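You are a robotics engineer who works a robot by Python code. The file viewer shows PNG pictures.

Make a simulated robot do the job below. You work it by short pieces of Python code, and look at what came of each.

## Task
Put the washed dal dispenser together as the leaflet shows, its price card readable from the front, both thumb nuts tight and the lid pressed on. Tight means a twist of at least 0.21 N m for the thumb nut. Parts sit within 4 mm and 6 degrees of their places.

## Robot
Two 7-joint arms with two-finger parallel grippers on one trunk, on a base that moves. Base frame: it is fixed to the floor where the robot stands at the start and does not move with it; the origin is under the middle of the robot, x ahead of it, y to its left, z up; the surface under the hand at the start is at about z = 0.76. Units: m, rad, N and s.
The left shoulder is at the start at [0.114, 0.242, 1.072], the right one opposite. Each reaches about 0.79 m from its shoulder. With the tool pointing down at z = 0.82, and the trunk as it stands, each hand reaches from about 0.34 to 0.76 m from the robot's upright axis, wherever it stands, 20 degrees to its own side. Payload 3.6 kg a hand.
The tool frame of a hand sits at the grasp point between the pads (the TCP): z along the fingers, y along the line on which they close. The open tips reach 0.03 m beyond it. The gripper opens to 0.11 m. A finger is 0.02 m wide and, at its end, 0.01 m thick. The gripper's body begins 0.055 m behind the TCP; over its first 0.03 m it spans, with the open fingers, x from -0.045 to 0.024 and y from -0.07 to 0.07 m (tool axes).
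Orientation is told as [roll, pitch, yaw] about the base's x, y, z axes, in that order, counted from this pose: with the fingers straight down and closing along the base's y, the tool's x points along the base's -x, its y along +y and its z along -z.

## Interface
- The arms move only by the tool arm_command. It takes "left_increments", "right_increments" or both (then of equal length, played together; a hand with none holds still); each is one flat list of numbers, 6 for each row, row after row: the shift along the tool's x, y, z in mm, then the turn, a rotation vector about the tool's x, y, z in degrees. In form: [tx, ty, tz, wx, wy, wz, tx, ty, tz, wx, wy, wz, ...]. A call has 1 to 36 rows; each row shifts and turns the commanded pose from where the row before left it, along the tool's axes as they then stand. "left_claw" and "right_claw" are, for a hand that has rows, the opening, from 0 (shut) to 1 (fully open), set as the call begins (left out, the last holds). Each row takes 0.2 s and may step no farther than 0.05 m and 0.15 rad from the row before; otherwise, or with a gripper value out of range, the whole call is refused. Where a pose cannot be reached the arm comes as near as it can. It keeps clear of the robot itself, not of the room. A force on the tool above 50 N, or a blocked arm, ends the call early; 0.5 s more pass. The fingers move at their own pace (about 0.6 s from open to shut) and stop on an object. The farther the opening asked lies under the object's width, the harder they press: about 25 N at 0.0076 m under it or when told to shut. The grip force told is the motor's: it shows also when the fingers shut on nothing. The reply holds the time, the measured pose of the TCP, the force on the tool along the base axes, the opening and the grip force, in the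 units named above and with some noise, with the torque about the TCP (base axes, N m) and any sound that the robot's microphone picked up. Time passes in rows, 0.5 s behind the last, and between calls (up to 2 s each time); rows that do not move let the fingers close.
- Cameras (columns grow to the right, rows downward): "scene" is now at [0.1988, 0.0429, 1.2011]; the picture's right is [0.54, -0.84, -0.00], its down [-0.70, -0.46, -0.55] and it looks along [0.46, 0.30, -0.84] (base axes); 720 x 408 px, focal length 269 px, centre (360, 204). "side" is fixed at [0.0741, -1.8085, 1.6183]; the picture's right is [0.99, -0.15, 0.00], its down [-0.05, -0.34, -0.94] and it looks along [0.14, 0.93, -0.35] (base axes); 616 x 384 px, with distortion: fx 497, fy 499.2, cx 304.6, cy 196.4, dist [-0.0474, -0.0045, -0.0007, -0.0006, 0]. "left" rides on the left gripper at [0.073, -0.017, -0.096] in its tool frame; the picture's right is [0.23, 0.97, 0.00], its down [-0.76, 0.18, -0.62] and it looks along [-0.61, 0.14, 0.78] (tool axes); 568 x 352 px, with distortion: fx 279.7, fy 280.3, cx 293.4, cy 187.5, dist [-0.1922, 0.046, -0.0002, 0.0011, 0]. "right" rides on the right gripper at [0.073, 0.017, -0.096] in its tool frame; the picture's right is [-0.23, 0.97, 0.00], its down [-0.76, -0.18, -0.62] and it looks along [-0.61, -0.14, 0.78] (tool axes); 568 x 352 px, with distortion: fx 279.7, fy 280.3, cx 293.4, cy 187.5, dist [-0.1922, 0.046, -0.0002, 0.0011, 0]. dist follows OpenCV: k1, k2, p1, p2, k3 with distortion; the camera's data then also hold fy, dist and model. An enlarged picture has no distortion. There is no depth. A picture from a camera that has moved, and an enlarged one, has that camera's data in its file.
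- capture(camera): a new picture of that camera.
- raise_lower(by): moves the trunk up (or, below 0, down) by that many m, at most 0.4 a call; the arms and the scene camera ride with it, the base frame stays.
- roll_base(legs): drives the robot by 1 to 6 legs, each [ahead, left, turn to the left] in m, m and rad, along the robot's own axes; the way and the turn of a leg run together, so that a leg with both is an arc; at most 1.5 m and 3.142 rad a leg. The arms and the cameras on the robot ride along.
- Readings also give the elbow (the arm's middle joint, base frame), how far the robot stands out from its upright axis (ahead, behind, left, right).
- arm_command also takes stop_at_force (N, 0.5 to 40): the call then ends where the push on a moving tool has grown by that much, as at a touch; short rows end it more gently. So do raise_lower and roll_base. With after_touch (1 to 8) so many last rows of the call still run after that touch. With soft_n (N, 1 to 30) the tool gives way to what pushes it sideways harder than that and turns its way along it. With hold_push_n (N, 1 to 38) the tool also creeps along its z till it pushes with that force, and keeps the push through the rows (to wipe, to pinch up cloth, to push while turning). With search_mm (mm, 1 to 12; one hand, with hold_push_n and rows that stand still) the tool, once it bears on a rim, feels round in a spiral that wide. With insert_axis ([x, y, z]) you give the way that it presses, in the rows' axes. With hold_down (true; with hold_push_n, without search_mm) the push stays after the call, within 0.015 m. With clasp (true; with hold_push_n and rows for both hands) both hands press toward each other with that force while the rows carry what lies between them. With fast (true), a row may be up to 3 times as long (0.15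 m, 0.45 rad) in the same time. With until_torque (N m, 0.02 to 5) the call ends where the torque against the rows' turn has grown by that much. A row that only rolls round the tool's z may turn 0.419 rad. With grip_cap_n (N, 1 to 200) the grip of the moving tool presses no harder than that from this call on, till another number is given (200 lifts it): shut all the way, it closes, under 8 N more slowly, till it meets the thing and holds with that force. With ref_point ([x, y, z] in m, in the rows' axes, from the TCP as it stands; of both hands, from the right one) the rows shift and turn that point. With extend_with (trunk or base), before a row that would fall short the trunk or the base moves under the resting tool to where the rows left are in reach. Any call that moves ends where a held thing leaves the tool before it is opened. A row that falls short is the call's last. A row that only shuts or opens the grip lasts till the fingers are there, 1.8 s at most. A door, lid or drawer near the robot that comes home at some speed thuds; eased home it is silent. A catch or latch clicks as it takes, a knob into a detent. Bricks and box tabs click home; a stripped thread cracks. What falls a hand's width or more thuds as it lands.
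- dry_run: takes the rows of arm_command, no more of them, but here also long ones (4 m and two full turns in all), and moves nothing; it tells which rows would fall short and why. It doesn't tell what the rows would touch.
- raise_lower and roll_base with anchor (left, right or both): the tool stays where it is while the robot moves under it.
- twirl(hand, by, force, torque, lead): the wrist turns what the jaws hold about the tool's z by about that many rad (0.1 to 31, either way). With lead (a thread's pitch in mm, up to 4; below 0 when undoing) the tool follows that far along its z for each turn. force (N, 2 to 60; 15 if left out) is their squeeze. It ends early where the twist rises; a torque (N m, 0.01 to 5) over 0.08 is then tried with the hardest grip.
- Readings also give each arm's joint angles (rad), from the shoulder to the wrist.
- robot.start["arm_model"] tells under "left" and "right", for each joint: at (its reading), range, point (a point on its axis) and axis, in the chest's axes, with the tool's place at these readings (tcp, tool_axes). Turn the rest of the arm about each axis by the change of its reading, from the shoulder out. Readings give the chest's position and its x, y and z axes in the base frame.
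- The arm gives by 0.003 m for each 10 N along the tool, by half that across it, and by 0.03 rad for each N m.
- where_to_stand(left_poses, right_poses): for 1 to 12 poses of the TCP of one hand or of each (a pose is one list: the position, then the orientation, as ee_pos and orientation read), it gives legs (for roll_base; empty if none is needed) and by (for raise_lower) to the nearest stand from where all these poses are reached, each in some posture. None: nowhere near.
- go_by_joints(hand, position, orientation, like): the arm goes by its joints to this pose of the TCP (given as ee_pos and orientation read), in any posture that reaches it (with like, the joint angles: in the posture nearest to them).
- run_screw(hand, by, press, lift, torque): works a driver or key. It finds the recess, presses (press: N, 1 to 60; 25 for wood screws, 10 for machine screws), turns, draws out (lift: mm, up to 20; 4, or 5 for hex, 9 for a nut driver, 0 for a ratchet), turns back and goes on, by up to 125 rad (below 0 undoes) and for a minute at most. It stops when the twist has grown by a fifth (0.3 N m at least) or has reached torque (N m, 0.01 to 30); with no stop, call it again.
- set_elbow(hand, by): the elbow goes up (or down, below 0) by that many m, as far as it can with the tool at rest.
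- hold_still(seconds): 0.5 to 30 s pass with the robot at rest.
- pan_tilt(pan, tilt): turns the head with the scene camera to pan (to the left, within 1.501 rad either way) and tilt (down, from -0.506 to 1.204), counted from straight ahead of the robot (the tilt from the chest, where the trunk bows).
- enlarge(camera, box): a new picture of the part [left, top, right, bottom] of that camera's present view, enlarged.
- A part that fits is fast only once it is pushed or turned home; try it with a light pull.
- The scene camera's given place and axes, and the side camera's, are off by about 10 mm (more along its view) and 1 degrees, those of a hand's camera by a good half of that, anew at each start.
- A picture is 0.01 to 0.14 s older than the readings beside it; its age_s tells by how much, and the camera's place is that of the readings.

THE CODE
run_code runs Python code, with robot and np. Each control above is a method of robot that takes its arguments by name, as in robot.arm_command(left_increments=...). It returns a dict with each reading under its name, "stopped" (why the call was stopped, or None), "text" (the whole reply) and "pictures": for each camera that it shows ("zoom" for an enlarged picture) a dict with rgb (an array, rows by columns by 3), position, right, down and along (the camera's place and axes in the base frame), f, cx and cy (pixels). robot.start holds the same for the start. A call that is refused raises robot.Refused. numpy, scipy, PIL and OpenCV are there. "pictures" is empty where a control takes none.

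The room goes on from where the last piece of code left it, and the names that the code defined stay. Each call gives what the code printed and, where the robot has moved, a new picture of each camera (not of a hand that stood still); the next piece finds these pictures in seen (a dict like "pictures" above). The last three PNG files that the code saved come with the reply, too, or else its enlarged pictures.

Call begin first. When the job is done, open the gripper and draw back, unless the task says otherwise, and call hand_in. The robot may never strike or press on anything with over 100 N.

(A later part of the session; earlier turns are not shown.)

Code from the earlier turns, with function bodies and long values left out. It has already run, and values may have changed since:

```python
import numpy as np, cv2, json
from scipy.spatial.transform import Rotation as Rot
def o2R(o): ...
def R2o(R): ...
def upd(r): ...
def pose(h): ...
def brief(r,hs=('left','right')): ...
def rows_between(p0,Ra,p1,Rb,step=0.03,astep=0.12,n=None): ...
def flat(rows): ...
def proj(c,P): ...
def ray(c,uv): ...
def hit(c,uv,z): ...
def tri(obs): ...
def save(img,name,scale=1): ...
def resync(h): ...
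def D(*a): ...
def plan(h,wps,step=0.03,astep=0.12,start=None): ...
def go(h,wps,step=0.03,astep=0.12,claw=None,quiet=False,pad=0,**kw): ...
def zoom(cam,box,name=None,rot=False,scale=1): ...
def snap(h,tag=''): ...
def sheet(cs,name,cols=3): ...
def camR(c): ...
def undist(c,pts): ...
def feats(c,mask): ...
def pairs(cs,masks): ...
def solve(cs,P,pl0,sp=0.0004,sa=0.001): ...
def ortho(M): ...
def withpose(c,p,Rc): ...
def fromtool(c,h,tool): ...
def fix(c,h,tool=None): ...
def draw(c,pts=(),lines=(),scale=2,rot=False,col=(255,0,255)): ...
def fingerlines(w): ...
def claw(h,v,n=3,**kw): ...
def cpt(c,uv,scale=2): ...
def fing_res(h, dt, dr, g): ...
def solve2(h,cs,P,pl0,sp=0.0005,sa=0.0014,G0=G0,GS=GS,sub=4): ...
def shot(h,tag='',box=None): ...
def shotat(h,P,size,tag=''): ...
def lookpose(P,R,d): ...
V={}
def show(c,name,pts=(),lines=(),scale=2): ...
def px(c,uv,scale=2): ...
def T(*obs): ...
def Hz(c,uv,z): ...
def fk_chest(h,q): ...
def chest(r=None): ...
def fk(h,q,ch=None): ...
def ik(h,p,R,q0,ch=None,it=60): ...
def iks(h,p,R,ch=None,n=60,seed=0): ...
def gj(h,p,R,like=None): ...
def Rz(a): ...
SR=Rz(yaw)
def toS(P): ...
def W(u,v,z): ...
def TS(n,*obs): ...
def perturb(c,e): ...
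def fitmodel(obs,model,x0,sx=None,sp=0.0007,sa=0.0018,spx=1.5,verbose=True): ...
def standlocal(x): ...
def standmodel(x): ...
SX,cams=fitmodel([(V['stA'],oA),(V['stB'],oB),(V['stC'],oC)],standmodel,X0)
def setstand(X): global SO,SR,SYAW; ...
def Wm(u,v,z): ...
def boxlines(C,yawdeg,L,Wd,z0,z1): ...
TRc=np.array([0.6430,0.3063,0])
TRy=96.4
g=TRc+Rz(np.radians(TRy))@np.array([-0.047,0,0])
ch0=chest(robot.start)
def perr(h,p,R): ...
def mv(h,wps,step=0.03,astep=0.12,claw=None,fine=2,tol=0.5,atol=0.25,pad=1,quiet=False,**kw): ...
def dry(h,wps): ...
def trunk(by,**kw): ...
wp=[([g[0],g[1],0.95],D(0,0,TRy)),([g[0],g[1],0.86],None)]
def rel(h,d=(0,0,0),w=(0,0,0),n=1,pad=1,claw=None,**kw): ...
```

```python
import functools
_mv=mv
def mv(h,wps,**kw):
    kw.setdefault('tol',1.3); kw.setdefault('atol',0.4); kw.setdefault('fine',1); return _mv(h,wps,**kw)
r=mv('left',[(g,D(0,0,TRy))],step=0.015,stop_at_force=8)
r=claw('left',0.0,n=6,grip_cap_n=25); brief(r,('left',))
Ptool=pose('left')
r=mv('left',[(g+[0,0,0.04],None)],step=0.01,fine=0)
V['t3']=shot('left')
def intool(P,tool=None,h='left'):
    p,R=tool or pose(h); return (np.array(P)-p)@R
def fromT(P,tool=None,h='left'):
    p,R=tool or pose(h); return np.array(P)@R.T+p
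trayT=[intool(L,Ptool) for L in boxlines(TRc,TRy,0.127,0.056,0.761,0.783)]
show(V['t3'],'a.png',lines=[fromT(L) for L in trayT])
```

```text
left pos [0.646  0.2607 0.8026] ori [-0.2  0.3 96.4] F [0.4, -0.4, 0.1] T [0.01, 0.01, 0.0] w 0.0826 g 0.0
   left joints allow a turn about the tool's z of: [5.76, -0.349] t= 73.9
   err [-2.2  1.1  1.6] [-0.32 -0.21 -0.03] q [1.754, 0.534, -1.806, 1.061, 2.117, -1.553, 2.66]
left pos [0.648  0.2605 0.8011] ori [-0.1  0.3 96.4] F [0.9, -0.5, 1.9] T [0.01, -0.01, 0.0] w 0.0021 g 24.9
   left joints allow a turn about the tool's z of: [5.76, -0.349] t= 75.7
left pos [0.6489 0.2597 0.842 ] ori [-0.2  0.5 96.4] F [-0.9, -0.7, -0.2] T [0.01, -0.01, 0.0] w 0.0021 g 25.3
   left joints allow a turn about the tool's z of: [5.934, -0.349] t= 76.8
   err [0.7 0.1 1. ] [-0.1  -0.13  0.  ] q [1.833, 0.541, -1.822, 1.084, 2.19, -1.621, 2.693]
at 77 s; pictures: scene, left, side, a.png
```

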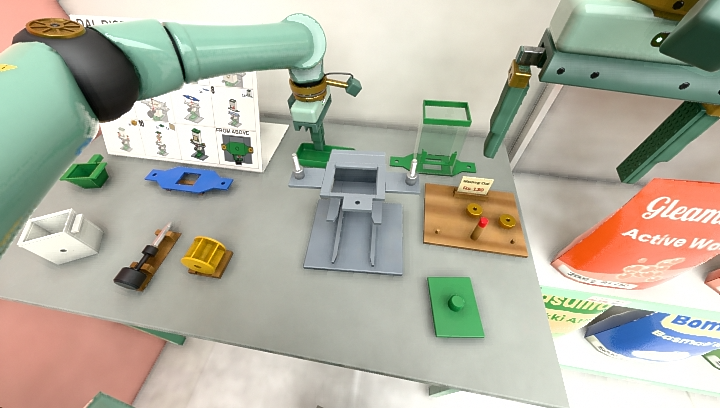

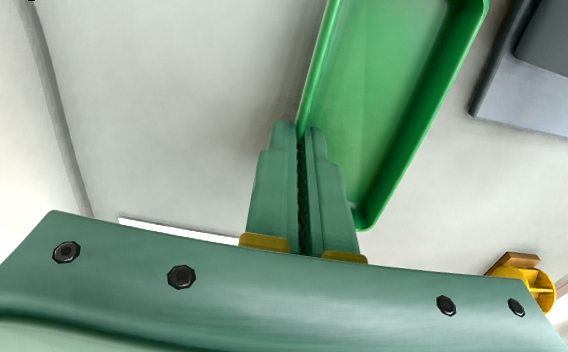

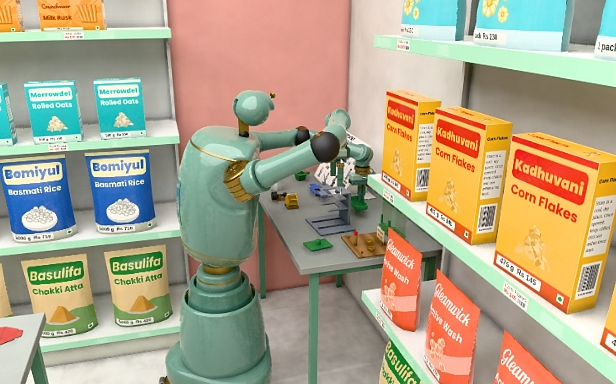

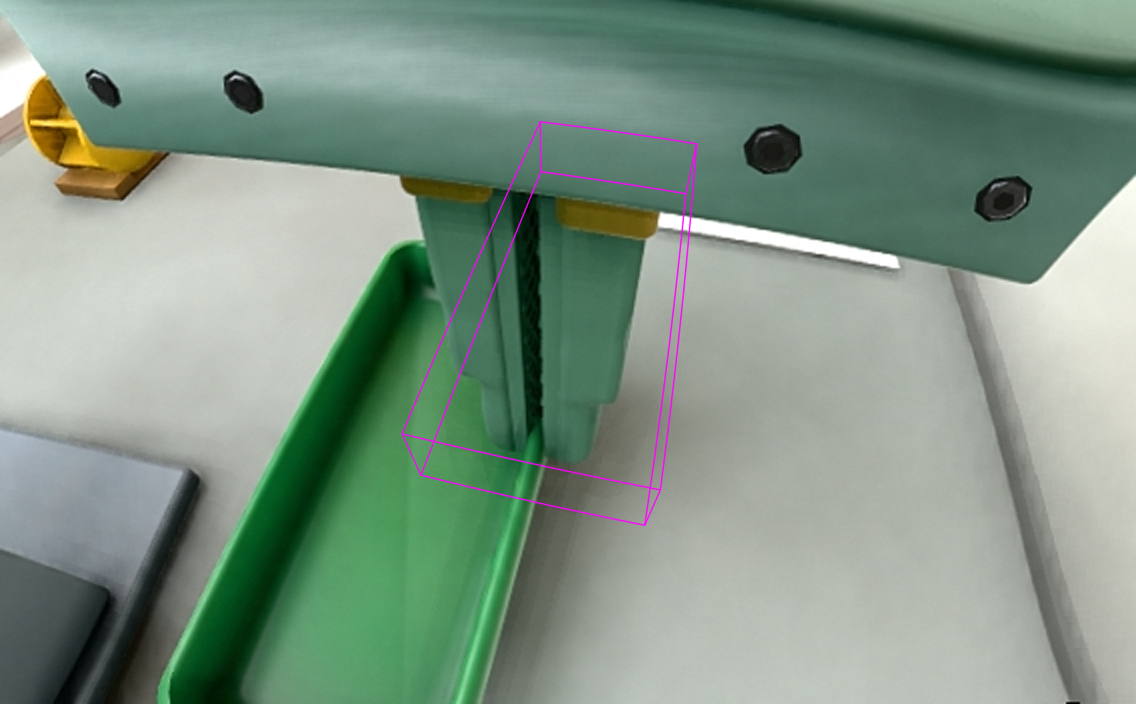

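```python
z=zoom('scene',[270,105,390,185],'a.png',scale=2)
z=zoom('side',[320,150,400,215],'b.png',scale=2)
z=shot('left',box=[230,0,510,240]); show(z,'c.png')
r=upd(robot.hold_still(seconds=1)); print(r['text'])
```

```text
time_s: 77.8
left_ee_pos: [0.6488, 0.2598, 0.8415]
left_orientation: [-0.001, 0.006, 1.682]
left_force: [0.0, -0.3, -0.4]
left_mean force: [0.09, -0.14, -0.71]
left_torque: [0.03, -0.02, -0.02]
left_grip_width: 0.0021
left_grasp_force: 25.0
left_joint angles: [1.833, 0.541, -1.822, 1.084, 2.19, -1.621, 2.693]
left_elbow: [0.3895, 0.3786, 1.0863]
right_ee_pos: [0.4506, -0.0993, 1.0635]
right_orientation: [0.002, 0.001, -0.001]
right_force: [0.2, 0.1, -0.5]
right_mean force: [0.0, 0.07, 0.14]
right_torque: [-0.01, 0.01, 0.0]
right_grip_width: 0.1097
right_grasp_force: 0.0
right_joint angles: [2.361, 0.524, -1.693, 1.859, -1.702, 1.932, -2.457]
right_elbow: [0.3508, -0.372, 1.2373]
trunk travel left (down, up): [-0.207, 0.556]
robot x, y, heading: [0.0, -0.0021, -0.003]
stands out: [0.707, 0.27, 0.45, 0.434]
chest position: [0.0877, 0.0003, 1.096]
chest axes: [[0.9701, 0.0, -0.2428], [0.0, 1.0, -0.0001], [0.2428, 0.0001, 0.9701]]
head pan, tilt: [0.3, 0.902]
at 78 s; pictures: scene, side, a.png, b.png, c.png
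```

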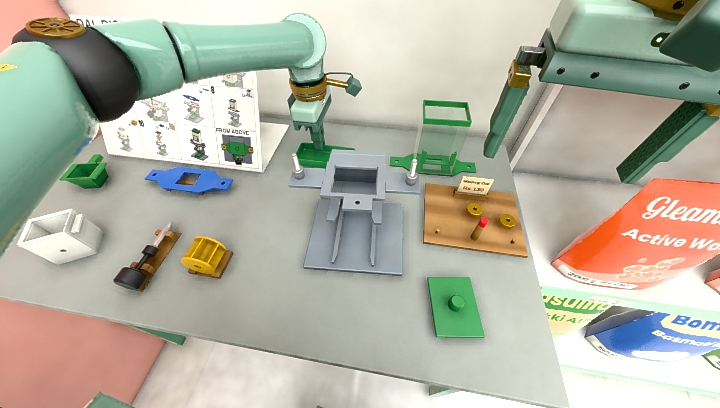

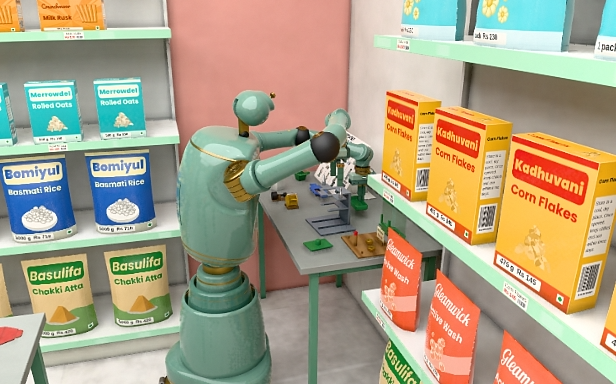

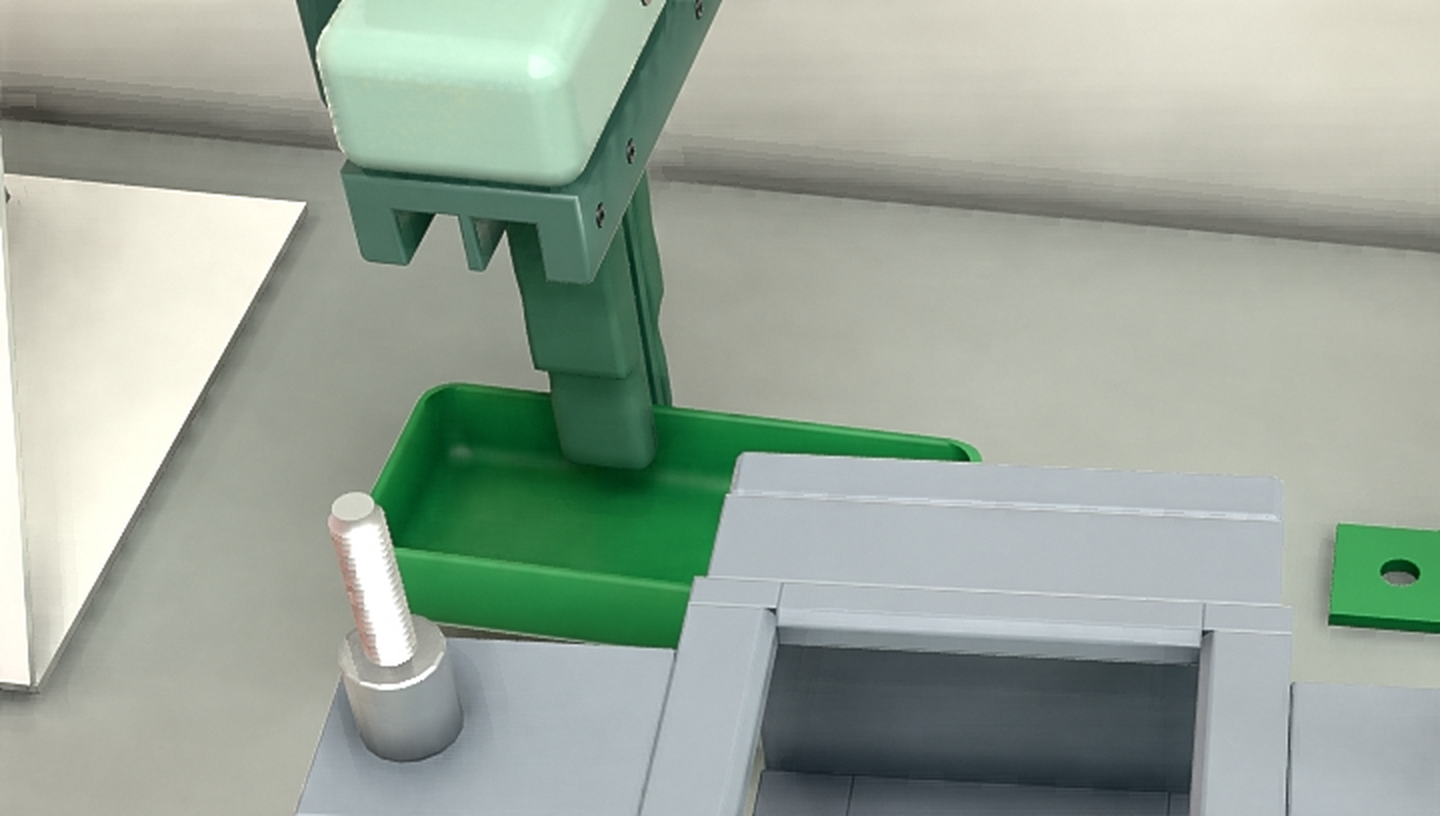

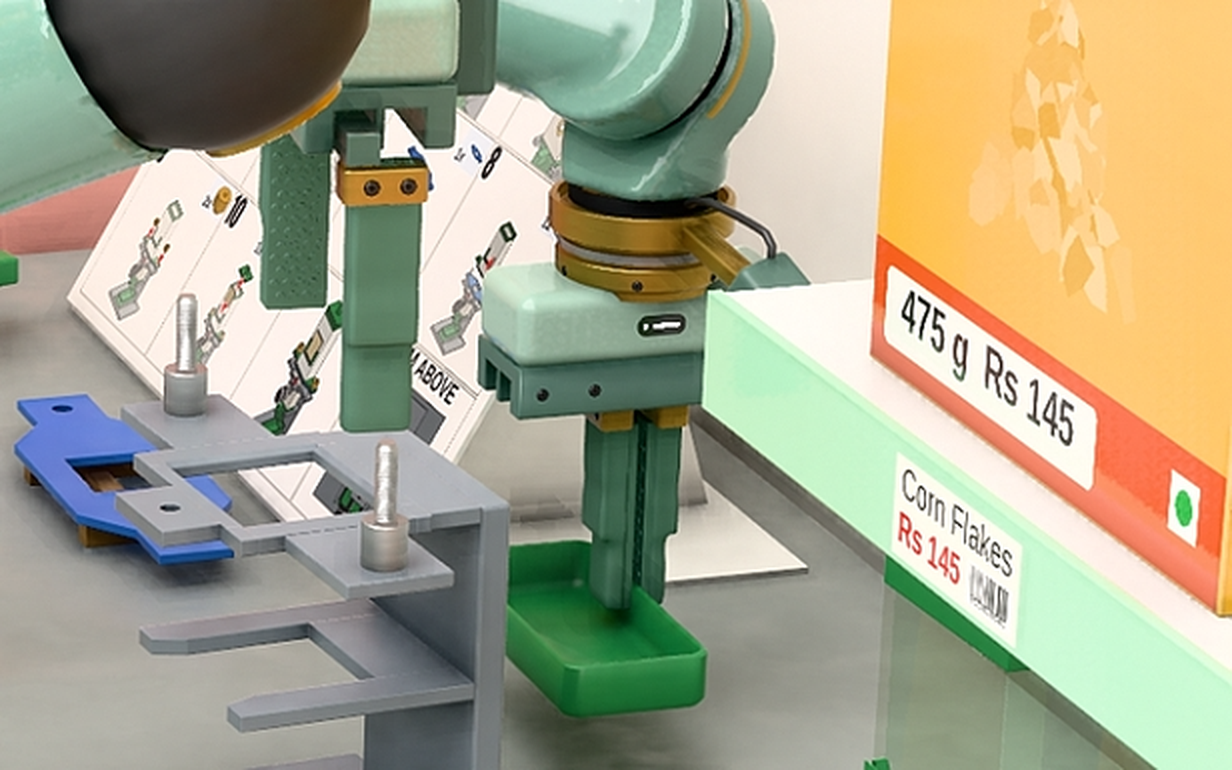

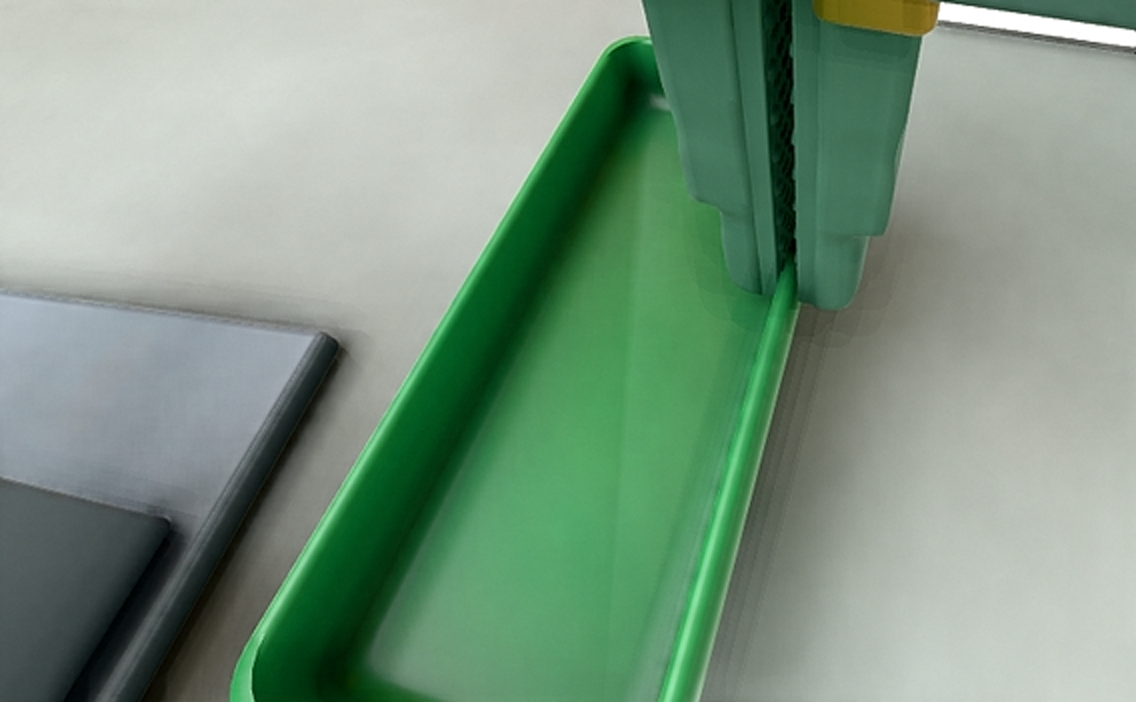

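```python
c=V['ov1']
print('gasket',Hz(c,(562,400),0.78),Hz(c,(560,436),0.78),Hz(c,(317,412),0.78))
print('wheel cradle',Hz(V['s1'],(910,240),0.77),Hz(V['wh1'],(690,412),0.765))
R12=D(0,0,SYAW)
wp=[([0.648,0.27,0.93],None),([0.60,0.30,1.0],None),([0.53,0.315,1.0],D(0,0,50)),([0.50,0.31,0.98],R12),([0.50,0.31,0.84],None)]
dry('left',wp)
```

```text
gasket [0.5263 0.4288 0.78  ] [0.4941 0.4233 0.78  ] [0.4677 0.6209 0.78  ]
wheel cradle [0.3625 0.389  0.77  ] [0.3206 0.3213 0.765 ]
every row is in reach
at 78 s; pictures: scene, side
```

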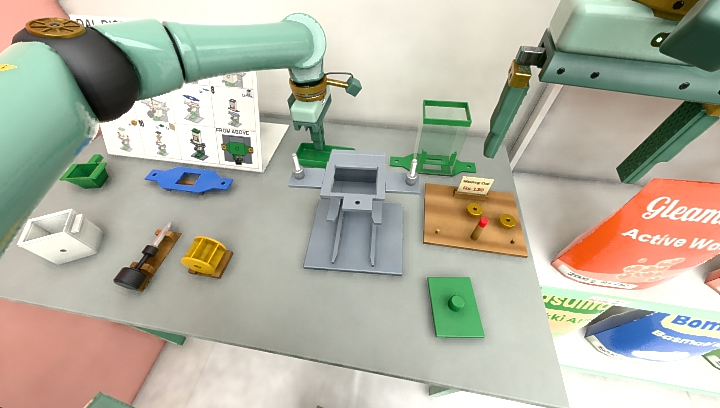

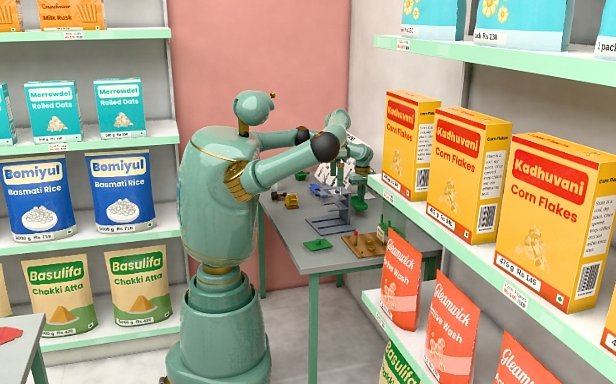

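```python
r=mv('left',wp,step=0.02,astep=0.1)
r=mv('left',[([0.50,0.31,0.81],R12)],step=0.015)
r=mv('left',[([0.50,0.31,0.792],R12)],step=0.002,stop_at_force=2.5,fine=0)
V['t4']=shot('left'); show(V['t4'],'a.png')
```

```text
left pos [0.4987 0.31   0.8402] ori [ 0.4  0.  12.5] F [0.2, 0.4, -0.9] T [0.02, 0.0, -0.02] w 0.0021 g 24.9
   left joints allow a turn about the tool's z of: [4.712, -1.396] t= 85.5
   err [-1.3  0.   0.2] [0.39 0.09 0.1 ] q [1.662, 1.058, -1.562, 1.873, 2.011, -1.782, 1.593]
left pos [0.5015 0.3105 0.8108] ori [-0.2  0.5 12.4] F [0.2, 0.5, -0.6] T [0.0, -0.02, -0.04] w 0.0021 g 25.3
   left joints allow a turn about the tool's z of: [4.712, -1.396] t= 87.2
   err [1.5 0.5 0.8] [-0.27  0.41 -0.01] q [1.588, 1.044, -1.564, 1.84, 1.937, -1.705, 1.539]
left pos [0.5017 0.3098 0.8015] ori [-0.1 -0.1 12.2] F [1.3, -0.9, -0.2] T [0.01, 0.07, -0.01] w 0.0021 g 25.2
STOPPED: stopped in row 7 (left hand): the force on the tool changed by as much as was asked; the commanded pose now lies on the row's line, as far along as the tool got
   left joints allow a turn about the tool's z of: [4.538, -1.396] | stopped in row 7 (left hand): the force on the tool changed by as much as was asked; the commanded pose now lies on the row's line, as far along as the tool got t= 89.1
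   err [ 1.7 -0.2  9.5] [-0.03 -0.12 -0.18] q [1.567, 1.04, -1.564, 1.836, 1.902, -1.681, 1.534]
at 89 s; pictures: scene, left, side, a.png
```

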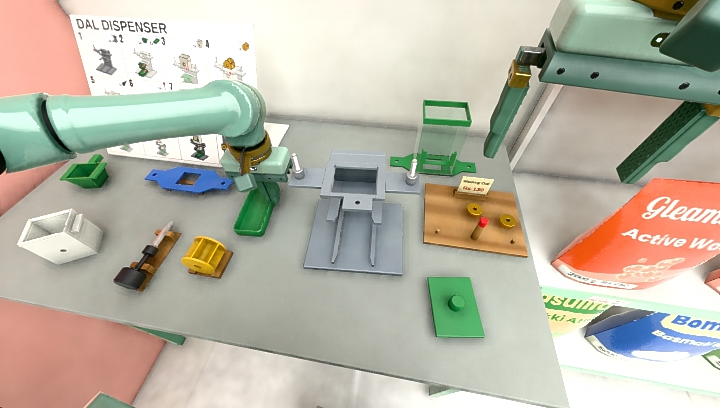

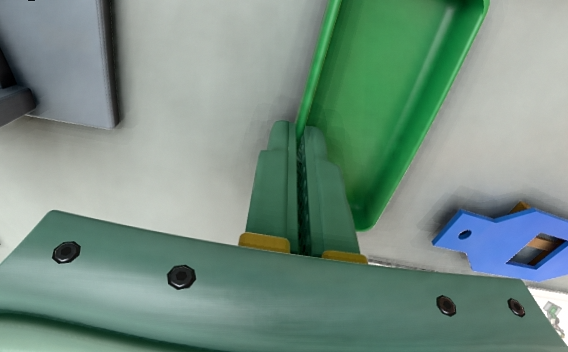

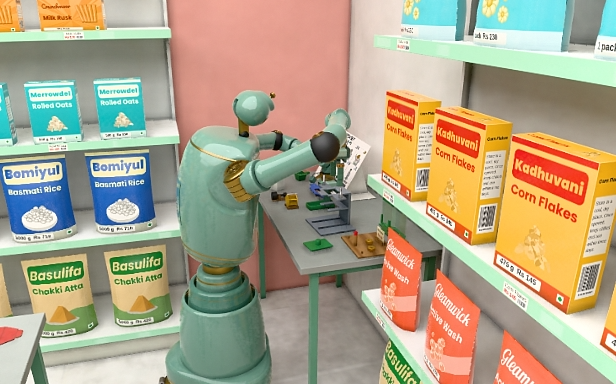

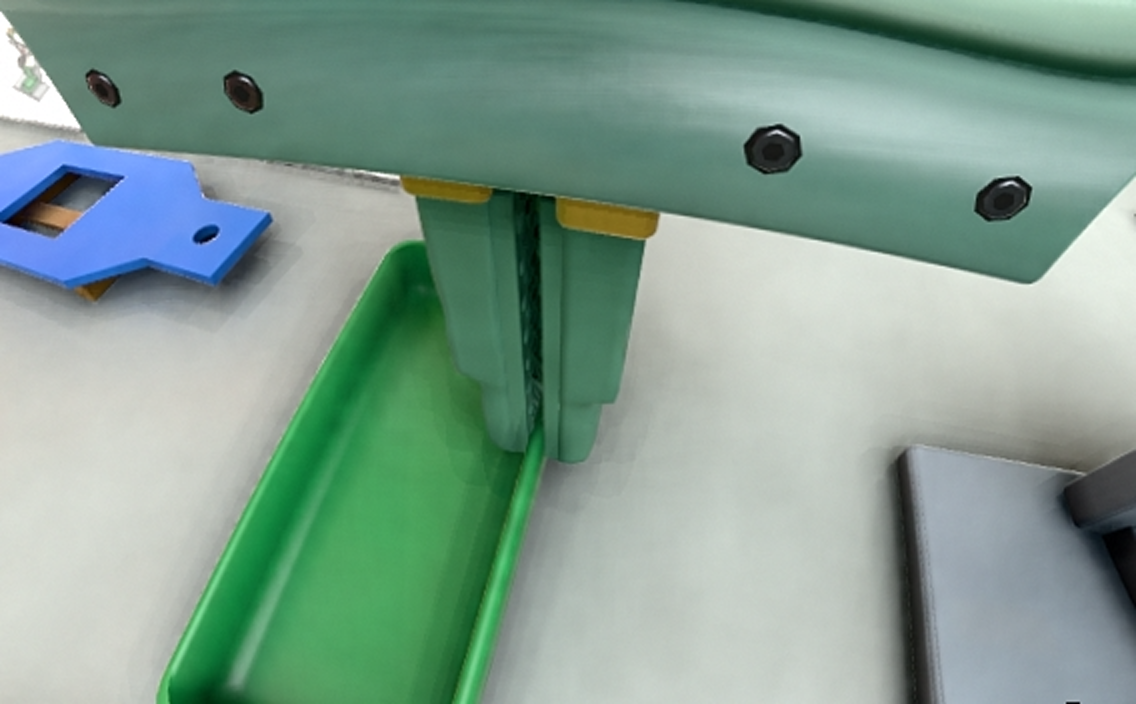

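```python
r=claw('left',0.2,n=3)
p,_=pose('left'); Pw=p.copy()
U=SR[:,0]; Vv=SR[:,1]; Z=np.array([0,0,1.])
r=mv('left',[(Pw+Z*0.03,R12),(Pw+Z*0.03-U*0.060,R12)],step=0.015)
TRc=Pw-U*0.020+Vv*0.027
V['t5']=shot('left'); show(V['t5'],'a.png',lines=boxlines(TRc,SYAW,0.127,0.056,0.761,0.783))
```

```text
left pos [0.4421 0.2981 0.8326] ori [-0.2 -0.1 12.2] F [-1.0, 0.4, -0.4] T [0.03, 0.03, -0.01] w 0.0223 g 0.1
   left joints allow a turn about the tool's z of: [4.887, -1.222] t= 91.7
   err [ 0.8 -0.3  0.5] [-0.14 -0.15 -0.18] q [1.62, 1.162, -1.574, 2.117, 1.944, -1.747, 1.716]
at 92 s; pictures: scene, left, side, a.png
```

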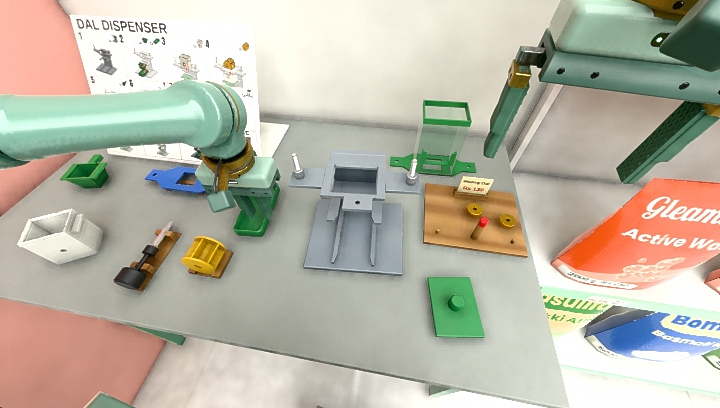

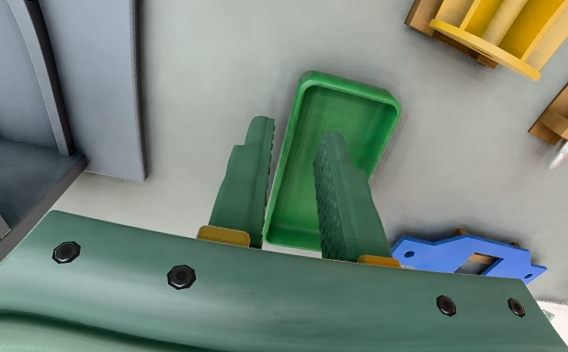

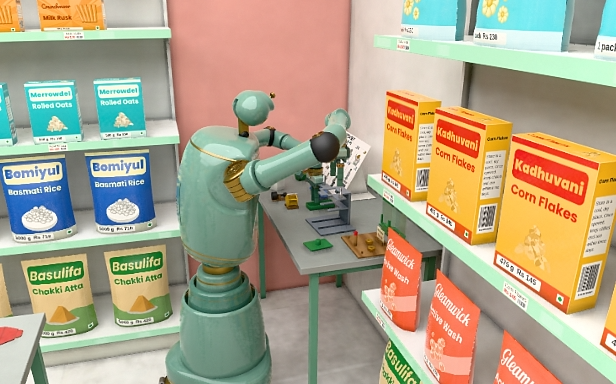

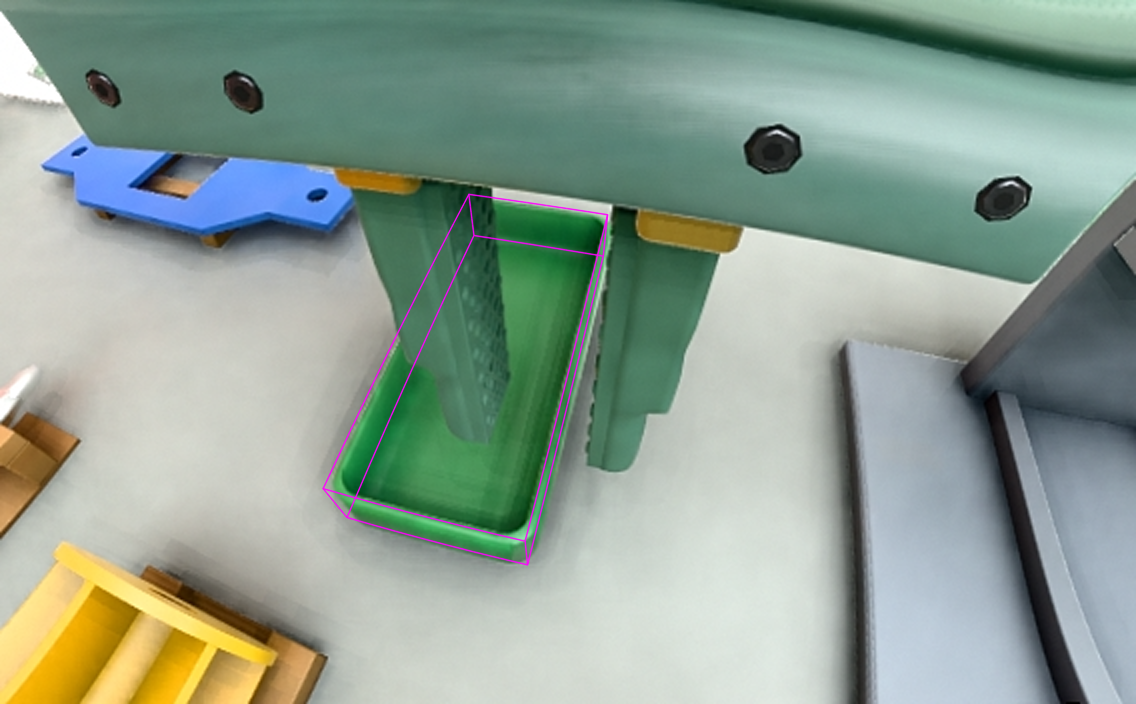

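```python
def grip(h,f=25,soft=5):
    r=claw(h,0.0,n=8,grip_cap_n=soft); w=r[h+'_grip_width']
    r=claw(h,0.0,n=4,grip_cap_n=f); print('grip',w,'->',r[h+'_grip_width'],r[h+'_grasp_force'],r[h+'_force'],r[h+'_torque']); return r
def tcp_for_tip(tip,R,d=0.03): return np.array(tip)-d*R[:,2]
Rt=D(0,-15,SYAW)
tip=TRc-U*0.0425-Vv*0.0268; tip[2]=0.7725
g=tcp_for_tip(tip,Rt)
r=mv('left',[(g+Z*0.03,Rt)],step=0.015)
r=mv('left',[(g,Rt)],step=0.01,stop_at_force=4)
r=grip('left',25)
Ptool=pose('left'); trayT=[intool(L,Ptool) for L in boxlines(TRc,SYAW,0.127,0.056,0.761,0.783)]
trayC=intool(np.r_[TRc[:2],0.761],Ptool)
r=mv('left',[(g+Z*0.03,Rt)],step=0.01,fine=0)
V['t6']=shot('left'); show(V['t6'],'a.png',lines=[fromT(L) for L in trayT])
```

```text
left pos [0.4305 0.2966 0.8308] ori [  0.1 -14.8  12.5] F [-0.4, -0.4, 0.0] T [0.01, -0.03, -0.01] w 0.0223 g 0.0
   left joints allow a turn about the tool's z of: [4.887, -1.047] t= 93.5
   err [-0.7  0.2 -0.7] [0.07 0.18 0.13] q [1.553, 1.244, -1.576, 2.335, 1.58, -1.665, 1.868]
left pos [0.4302 0.2967 0.801 ] ori [  0.2 -14.7  12. ] F [0.1, 0.1, 0.2] T [-0.02, -0.02, -0.04] w 0.0223 g 0.0
   left joints allow a turn about the tool's z of: [4.712, -1.047] t= 95.6
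   err [-1.   0.3 -0.5] [ 0.15  0.37 -0.35] q [1.478, 1.222, -1.599, 2.299, 1.468, -1.595, 1.843]
grip 0.0026 -> 0.0017 24.9 [0.2, -0.4, 0.1] [-0.03, -0.02, -0.03]
left pos [0.432  0.2951 0.832 ] ori [ -0.3 -15.2  12.6] F [-0.3, 0.3, -0.4] T [-0.03, 0.02, -0.02] w 0.0017 g 24.9
   left joints allow a turn about the tool's z of: [4.887, -1.047] t= 100.6
   err [ 0.8 -1.3  0.5] [-0.28 -0.25  0.13] q [1.541, 1.243, -1.559, 2.337, 1.574, -1.663, 1.869]
at 101 s; pictures: scene, left, side, a.png
```

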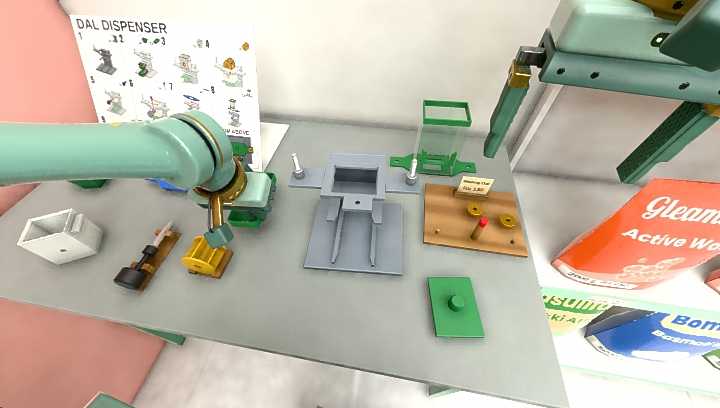

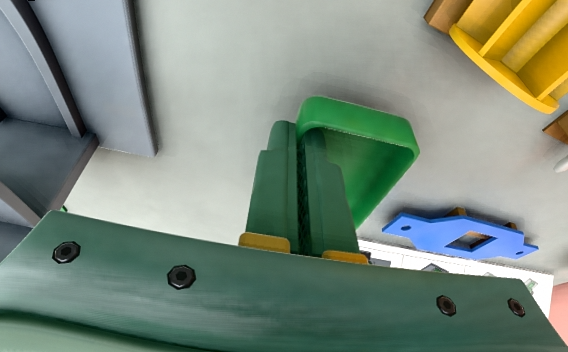

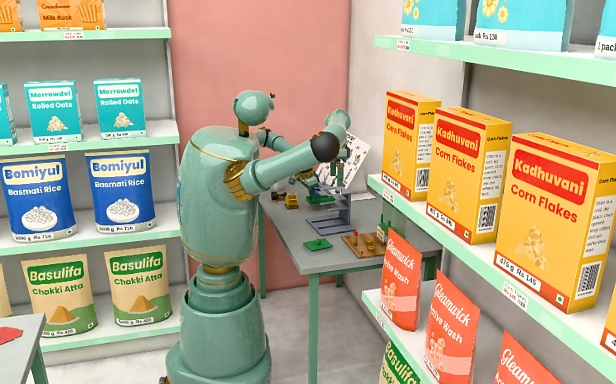

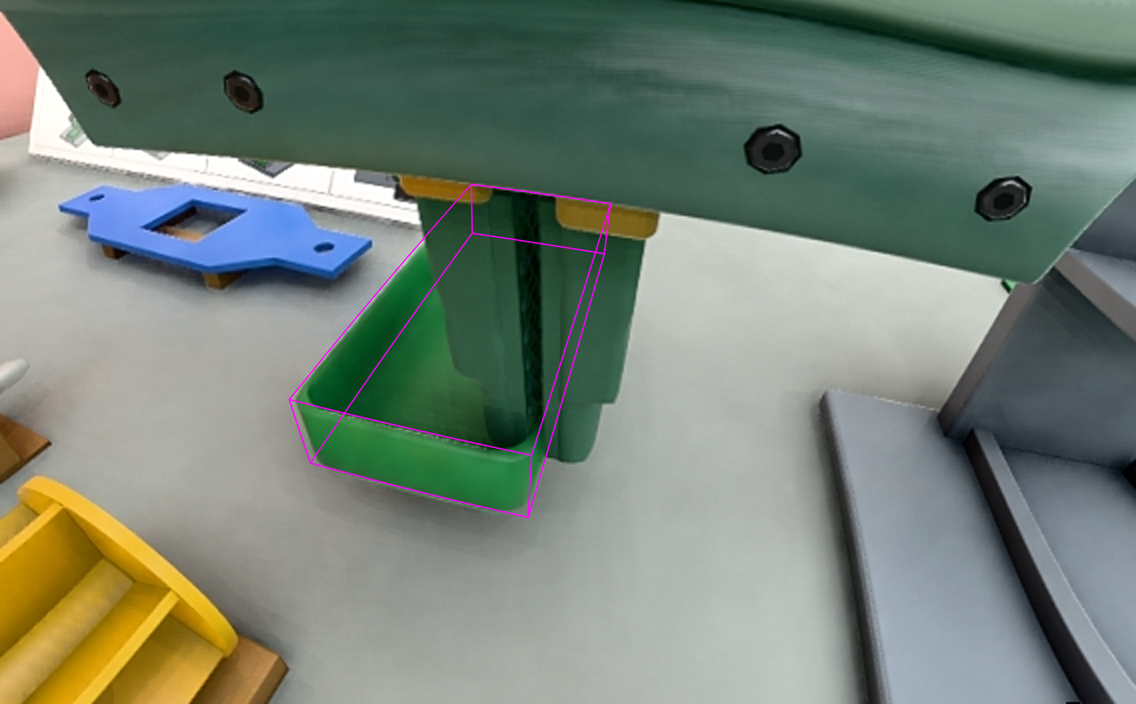

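```python
r=trunk(0.1,anchor='left')
def tool_for(local,target,R): return np.array(target)-R@local
print(toS(pose('left')[0]))
P1=tool_for(trayC,Wm(-62,0,790),Rt); print(toS(P1))
wp=[(Wm(-75,178,832),Rt),(Wm(-112,70,832),Rt),(P1,Rt)]
if dry('left',wp):
    r=mv('left',wp,step=0.02)
def standlines(X=None):
    X=X or SX; M=standmodel(X)
    L=[['wingFL','wingBL'],['wingFR','wingBR'],['plateFL','plateFR','plateBR','plateBL','plateFL'],['iFL','iFR','iBR','iBL','iFL'],['lugFL','lugFR'],['forkOL','forkIL','forkCL','forkBL','forkBR','forkCR','forkIR','forkOR'],['railTL','railCL','railBL'],['railTR','railCR','railBR']]
    return [[M[a] for a in l] for l in L]
V['t7']=shot('left'); show(V['t7'],'a.png',lines=[fromT(L) for L in trayT]+standlines())
```

```text
left pos [0.432  0.2943 0.8319] ori [ -0.5 -15.2  12.5] F [0.3, 0.1, -0.6] T [0.0, 0.02, 0.01] w 0.0017 g 25.4
right pos [ 0.452  -0.1001  1.1644] ori [ 0.3 -0.3  0.1] F [0.5, 0.9, 0.1] T [-0.01, -0.01, 0.01] w 0.1097 g 0.1
[-0.308, 0.455] [0.0501, 0.0008, 1.1923]
[-0.0111  0.1837  0.8319]
[-0.1125 -0.0271  0.8301]
every row is in reach
left pos [0.3777 0.0666 0.8278] ori [  0.  -15.1  12.5] F [-0.1, 0.0, -0.6] T [-0.02, 0.01, 0.02] w 0.0017 g 25.3
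   left joints allow a turn about the tool's z of: [5.585, -0.524] t= 106.8
   err [-0.5 -0.  -2.3] [ 0.03 -0.12  0.16] q [1.257, 0.419, -1.733, 2.035, 1.395, -1.885, 2.517]
at 107 s; pictures: scene, right, left, side, a.png
```

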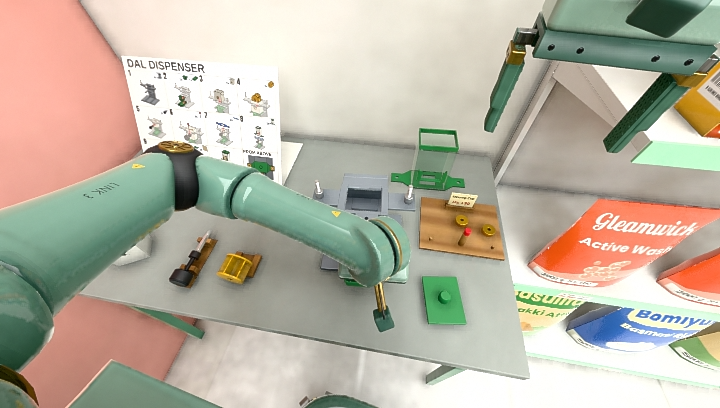

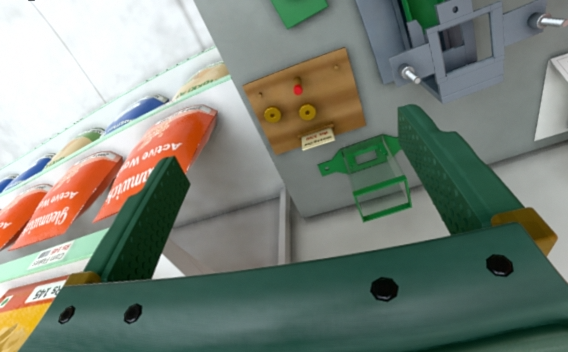

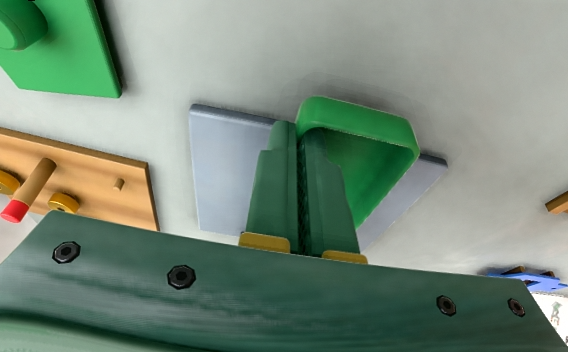

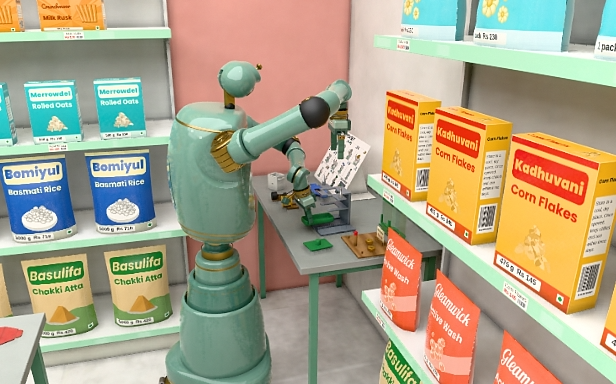

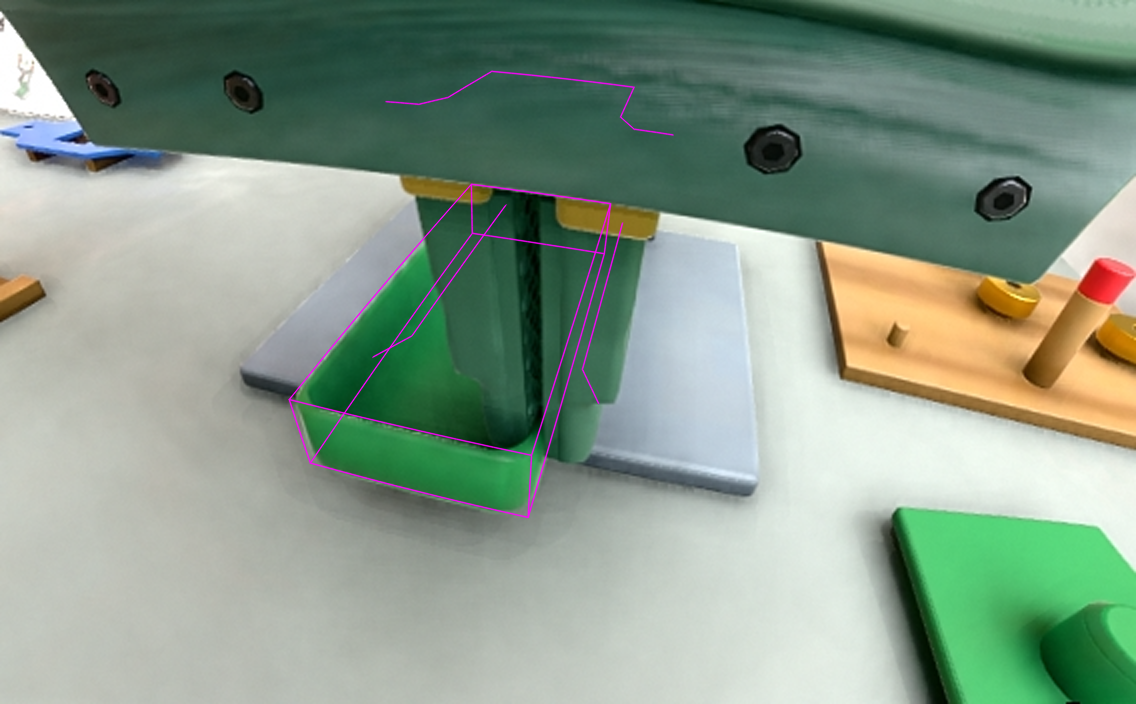

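```python
z=zoom('scene',[180,225,300,300],'a.png',scale=2)
z=zoom('side',[265,170,365,245],'b.png',scale=2)
z=zoom('right',[340,0,520,110],'c.png',rot=True,scale=2)
```

```text
at 107 s; pictures: a.png, b.png, c.png
```

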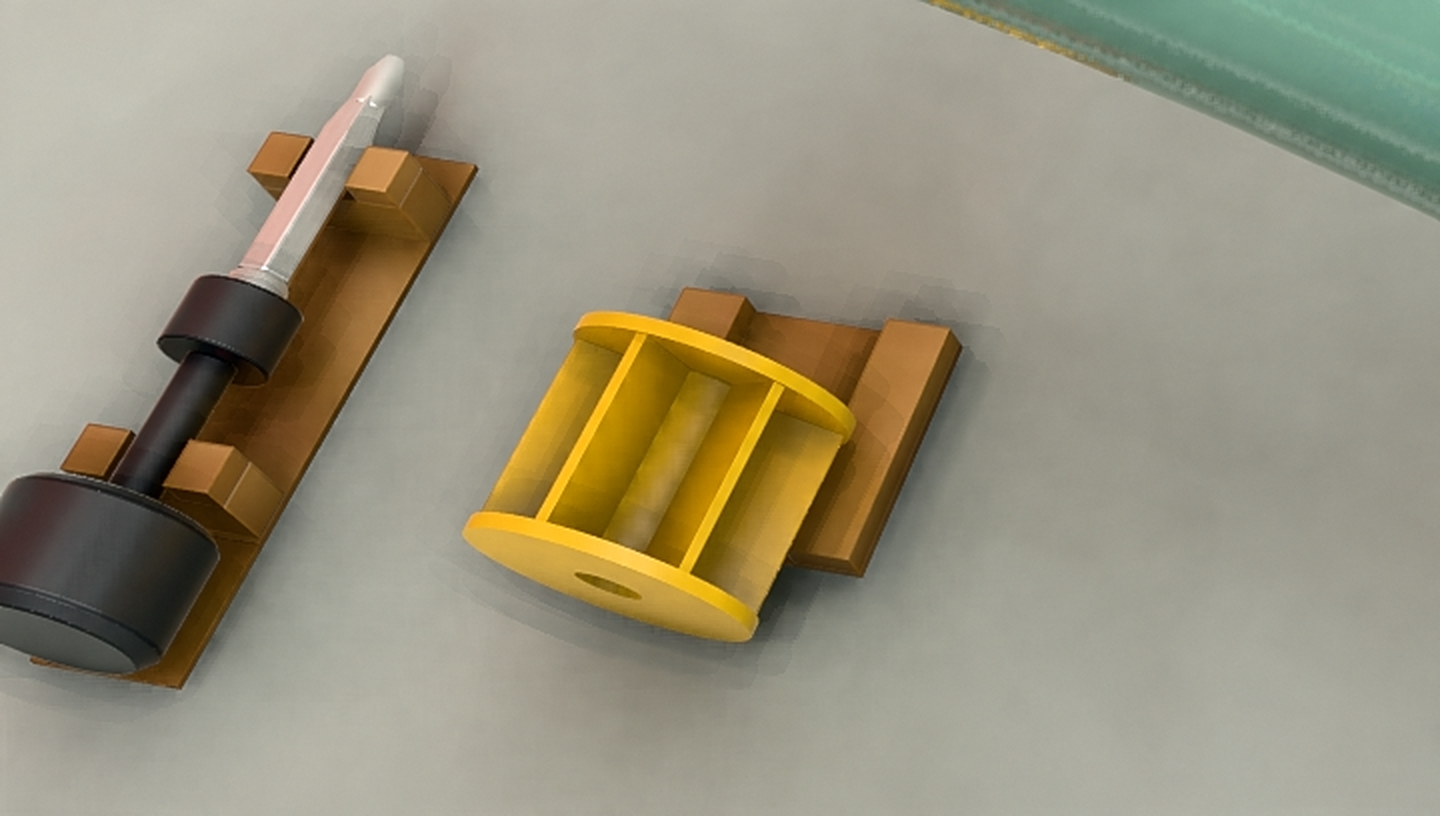

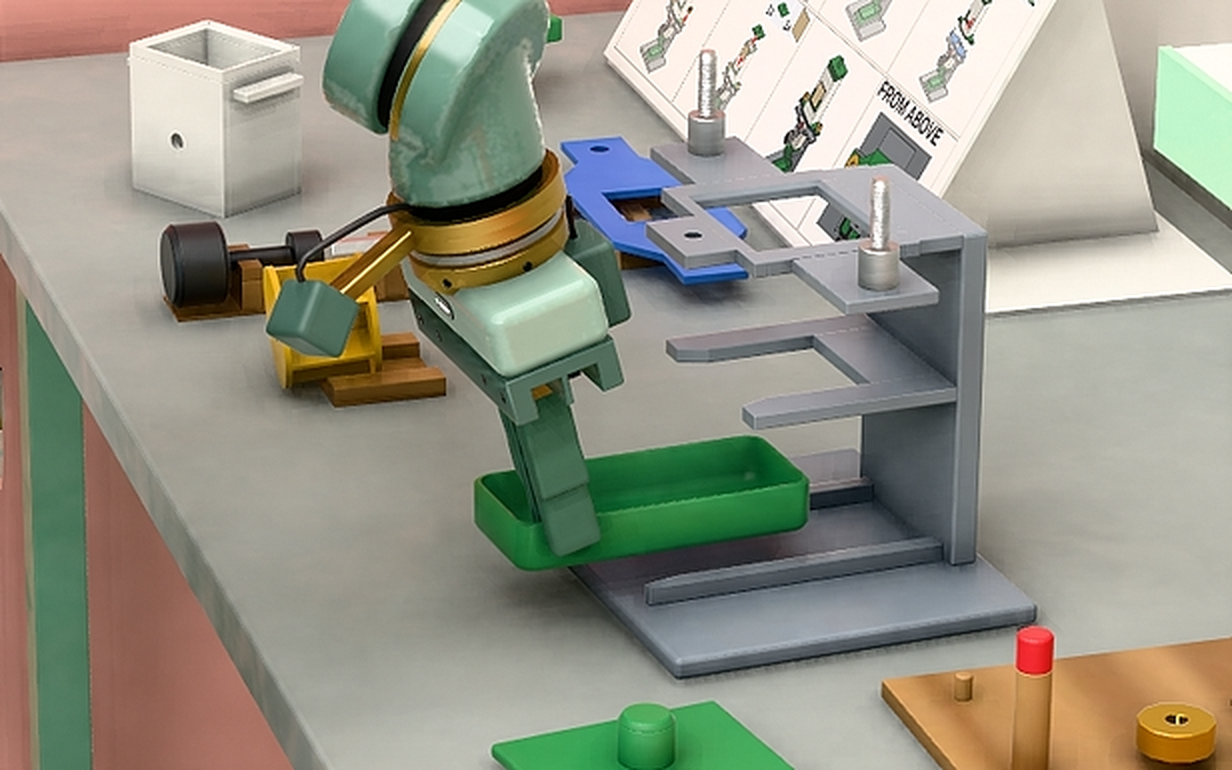

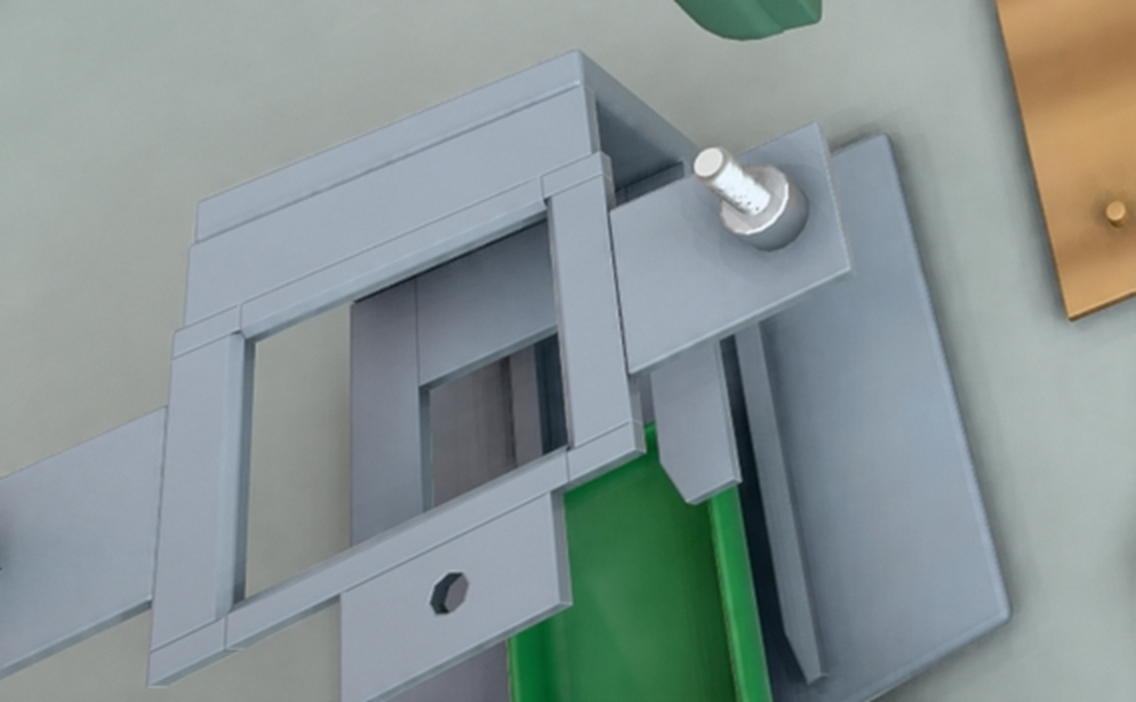

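```python
P2=tool_for(trayC,Wm(-52,0,783),Rt)
r=mv('left',[(P2,Rt)],step=0.008)
P3=tool_for(trayC,Wm(-52,0,767),Rt)
r=mv('left',[(P3,Rt)],step=0.002,stop_at_force=2.5,fine=0)
print(toS(fromT(trayC))*1000)
z=zoom('side',[290,190,360,240],'b.png',scale=2)
z=zoom('right',[370,0,470,70],'c.png',rot=True,scale=1)
```

```text
left pos [0.3877 0.0687 0.8224] ori [  0.2 -15.1  12. ] F [0.3, 0.0, 0.1] T [-0.02, 0.01, 0.01] w 0.0017 g 25.0
   left joints allow a turn about the tool's z of: [5.585, -0.524] t= 107.5
   err [-0.2 -0.1 -0.7] [ 0.18 -0.03 -0.31] q [1.251, 0.419, -1.721, 1.995, 1.381, -1.854, 2.459]
left pos [0.388  0.0676 0.8187] ori [  0.1 -15.1  12. ] F [0.5, -0.7, -0.4] T [0.01, 0.05, 0.0] w 0.0017 g 24.4
STOPPED: stopped in row 4 (left hand): the force on the tool changed by as much as was asked; the commanded pose now lies on the row's line, as far along as the tool got
   left joints allow a turn about the tool's z of: [5.585, -0.524] | stopped in row 4 (left hand): the force on the tool changed by as much as was asked; the commanded pose now lies on the row's line, as far along as the tool got t= 108.9
   err [ 0.1 -1.2 11.6] [ 0.07 -0.06 -0.34] q [1.243, 0.417, -1.723, 1.984, 1.368, -1.845, 2.449]
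[-51.9643  -1.4261 778.7265]
at 109 s; pictures: scene, left, side, b.png, c.png
```

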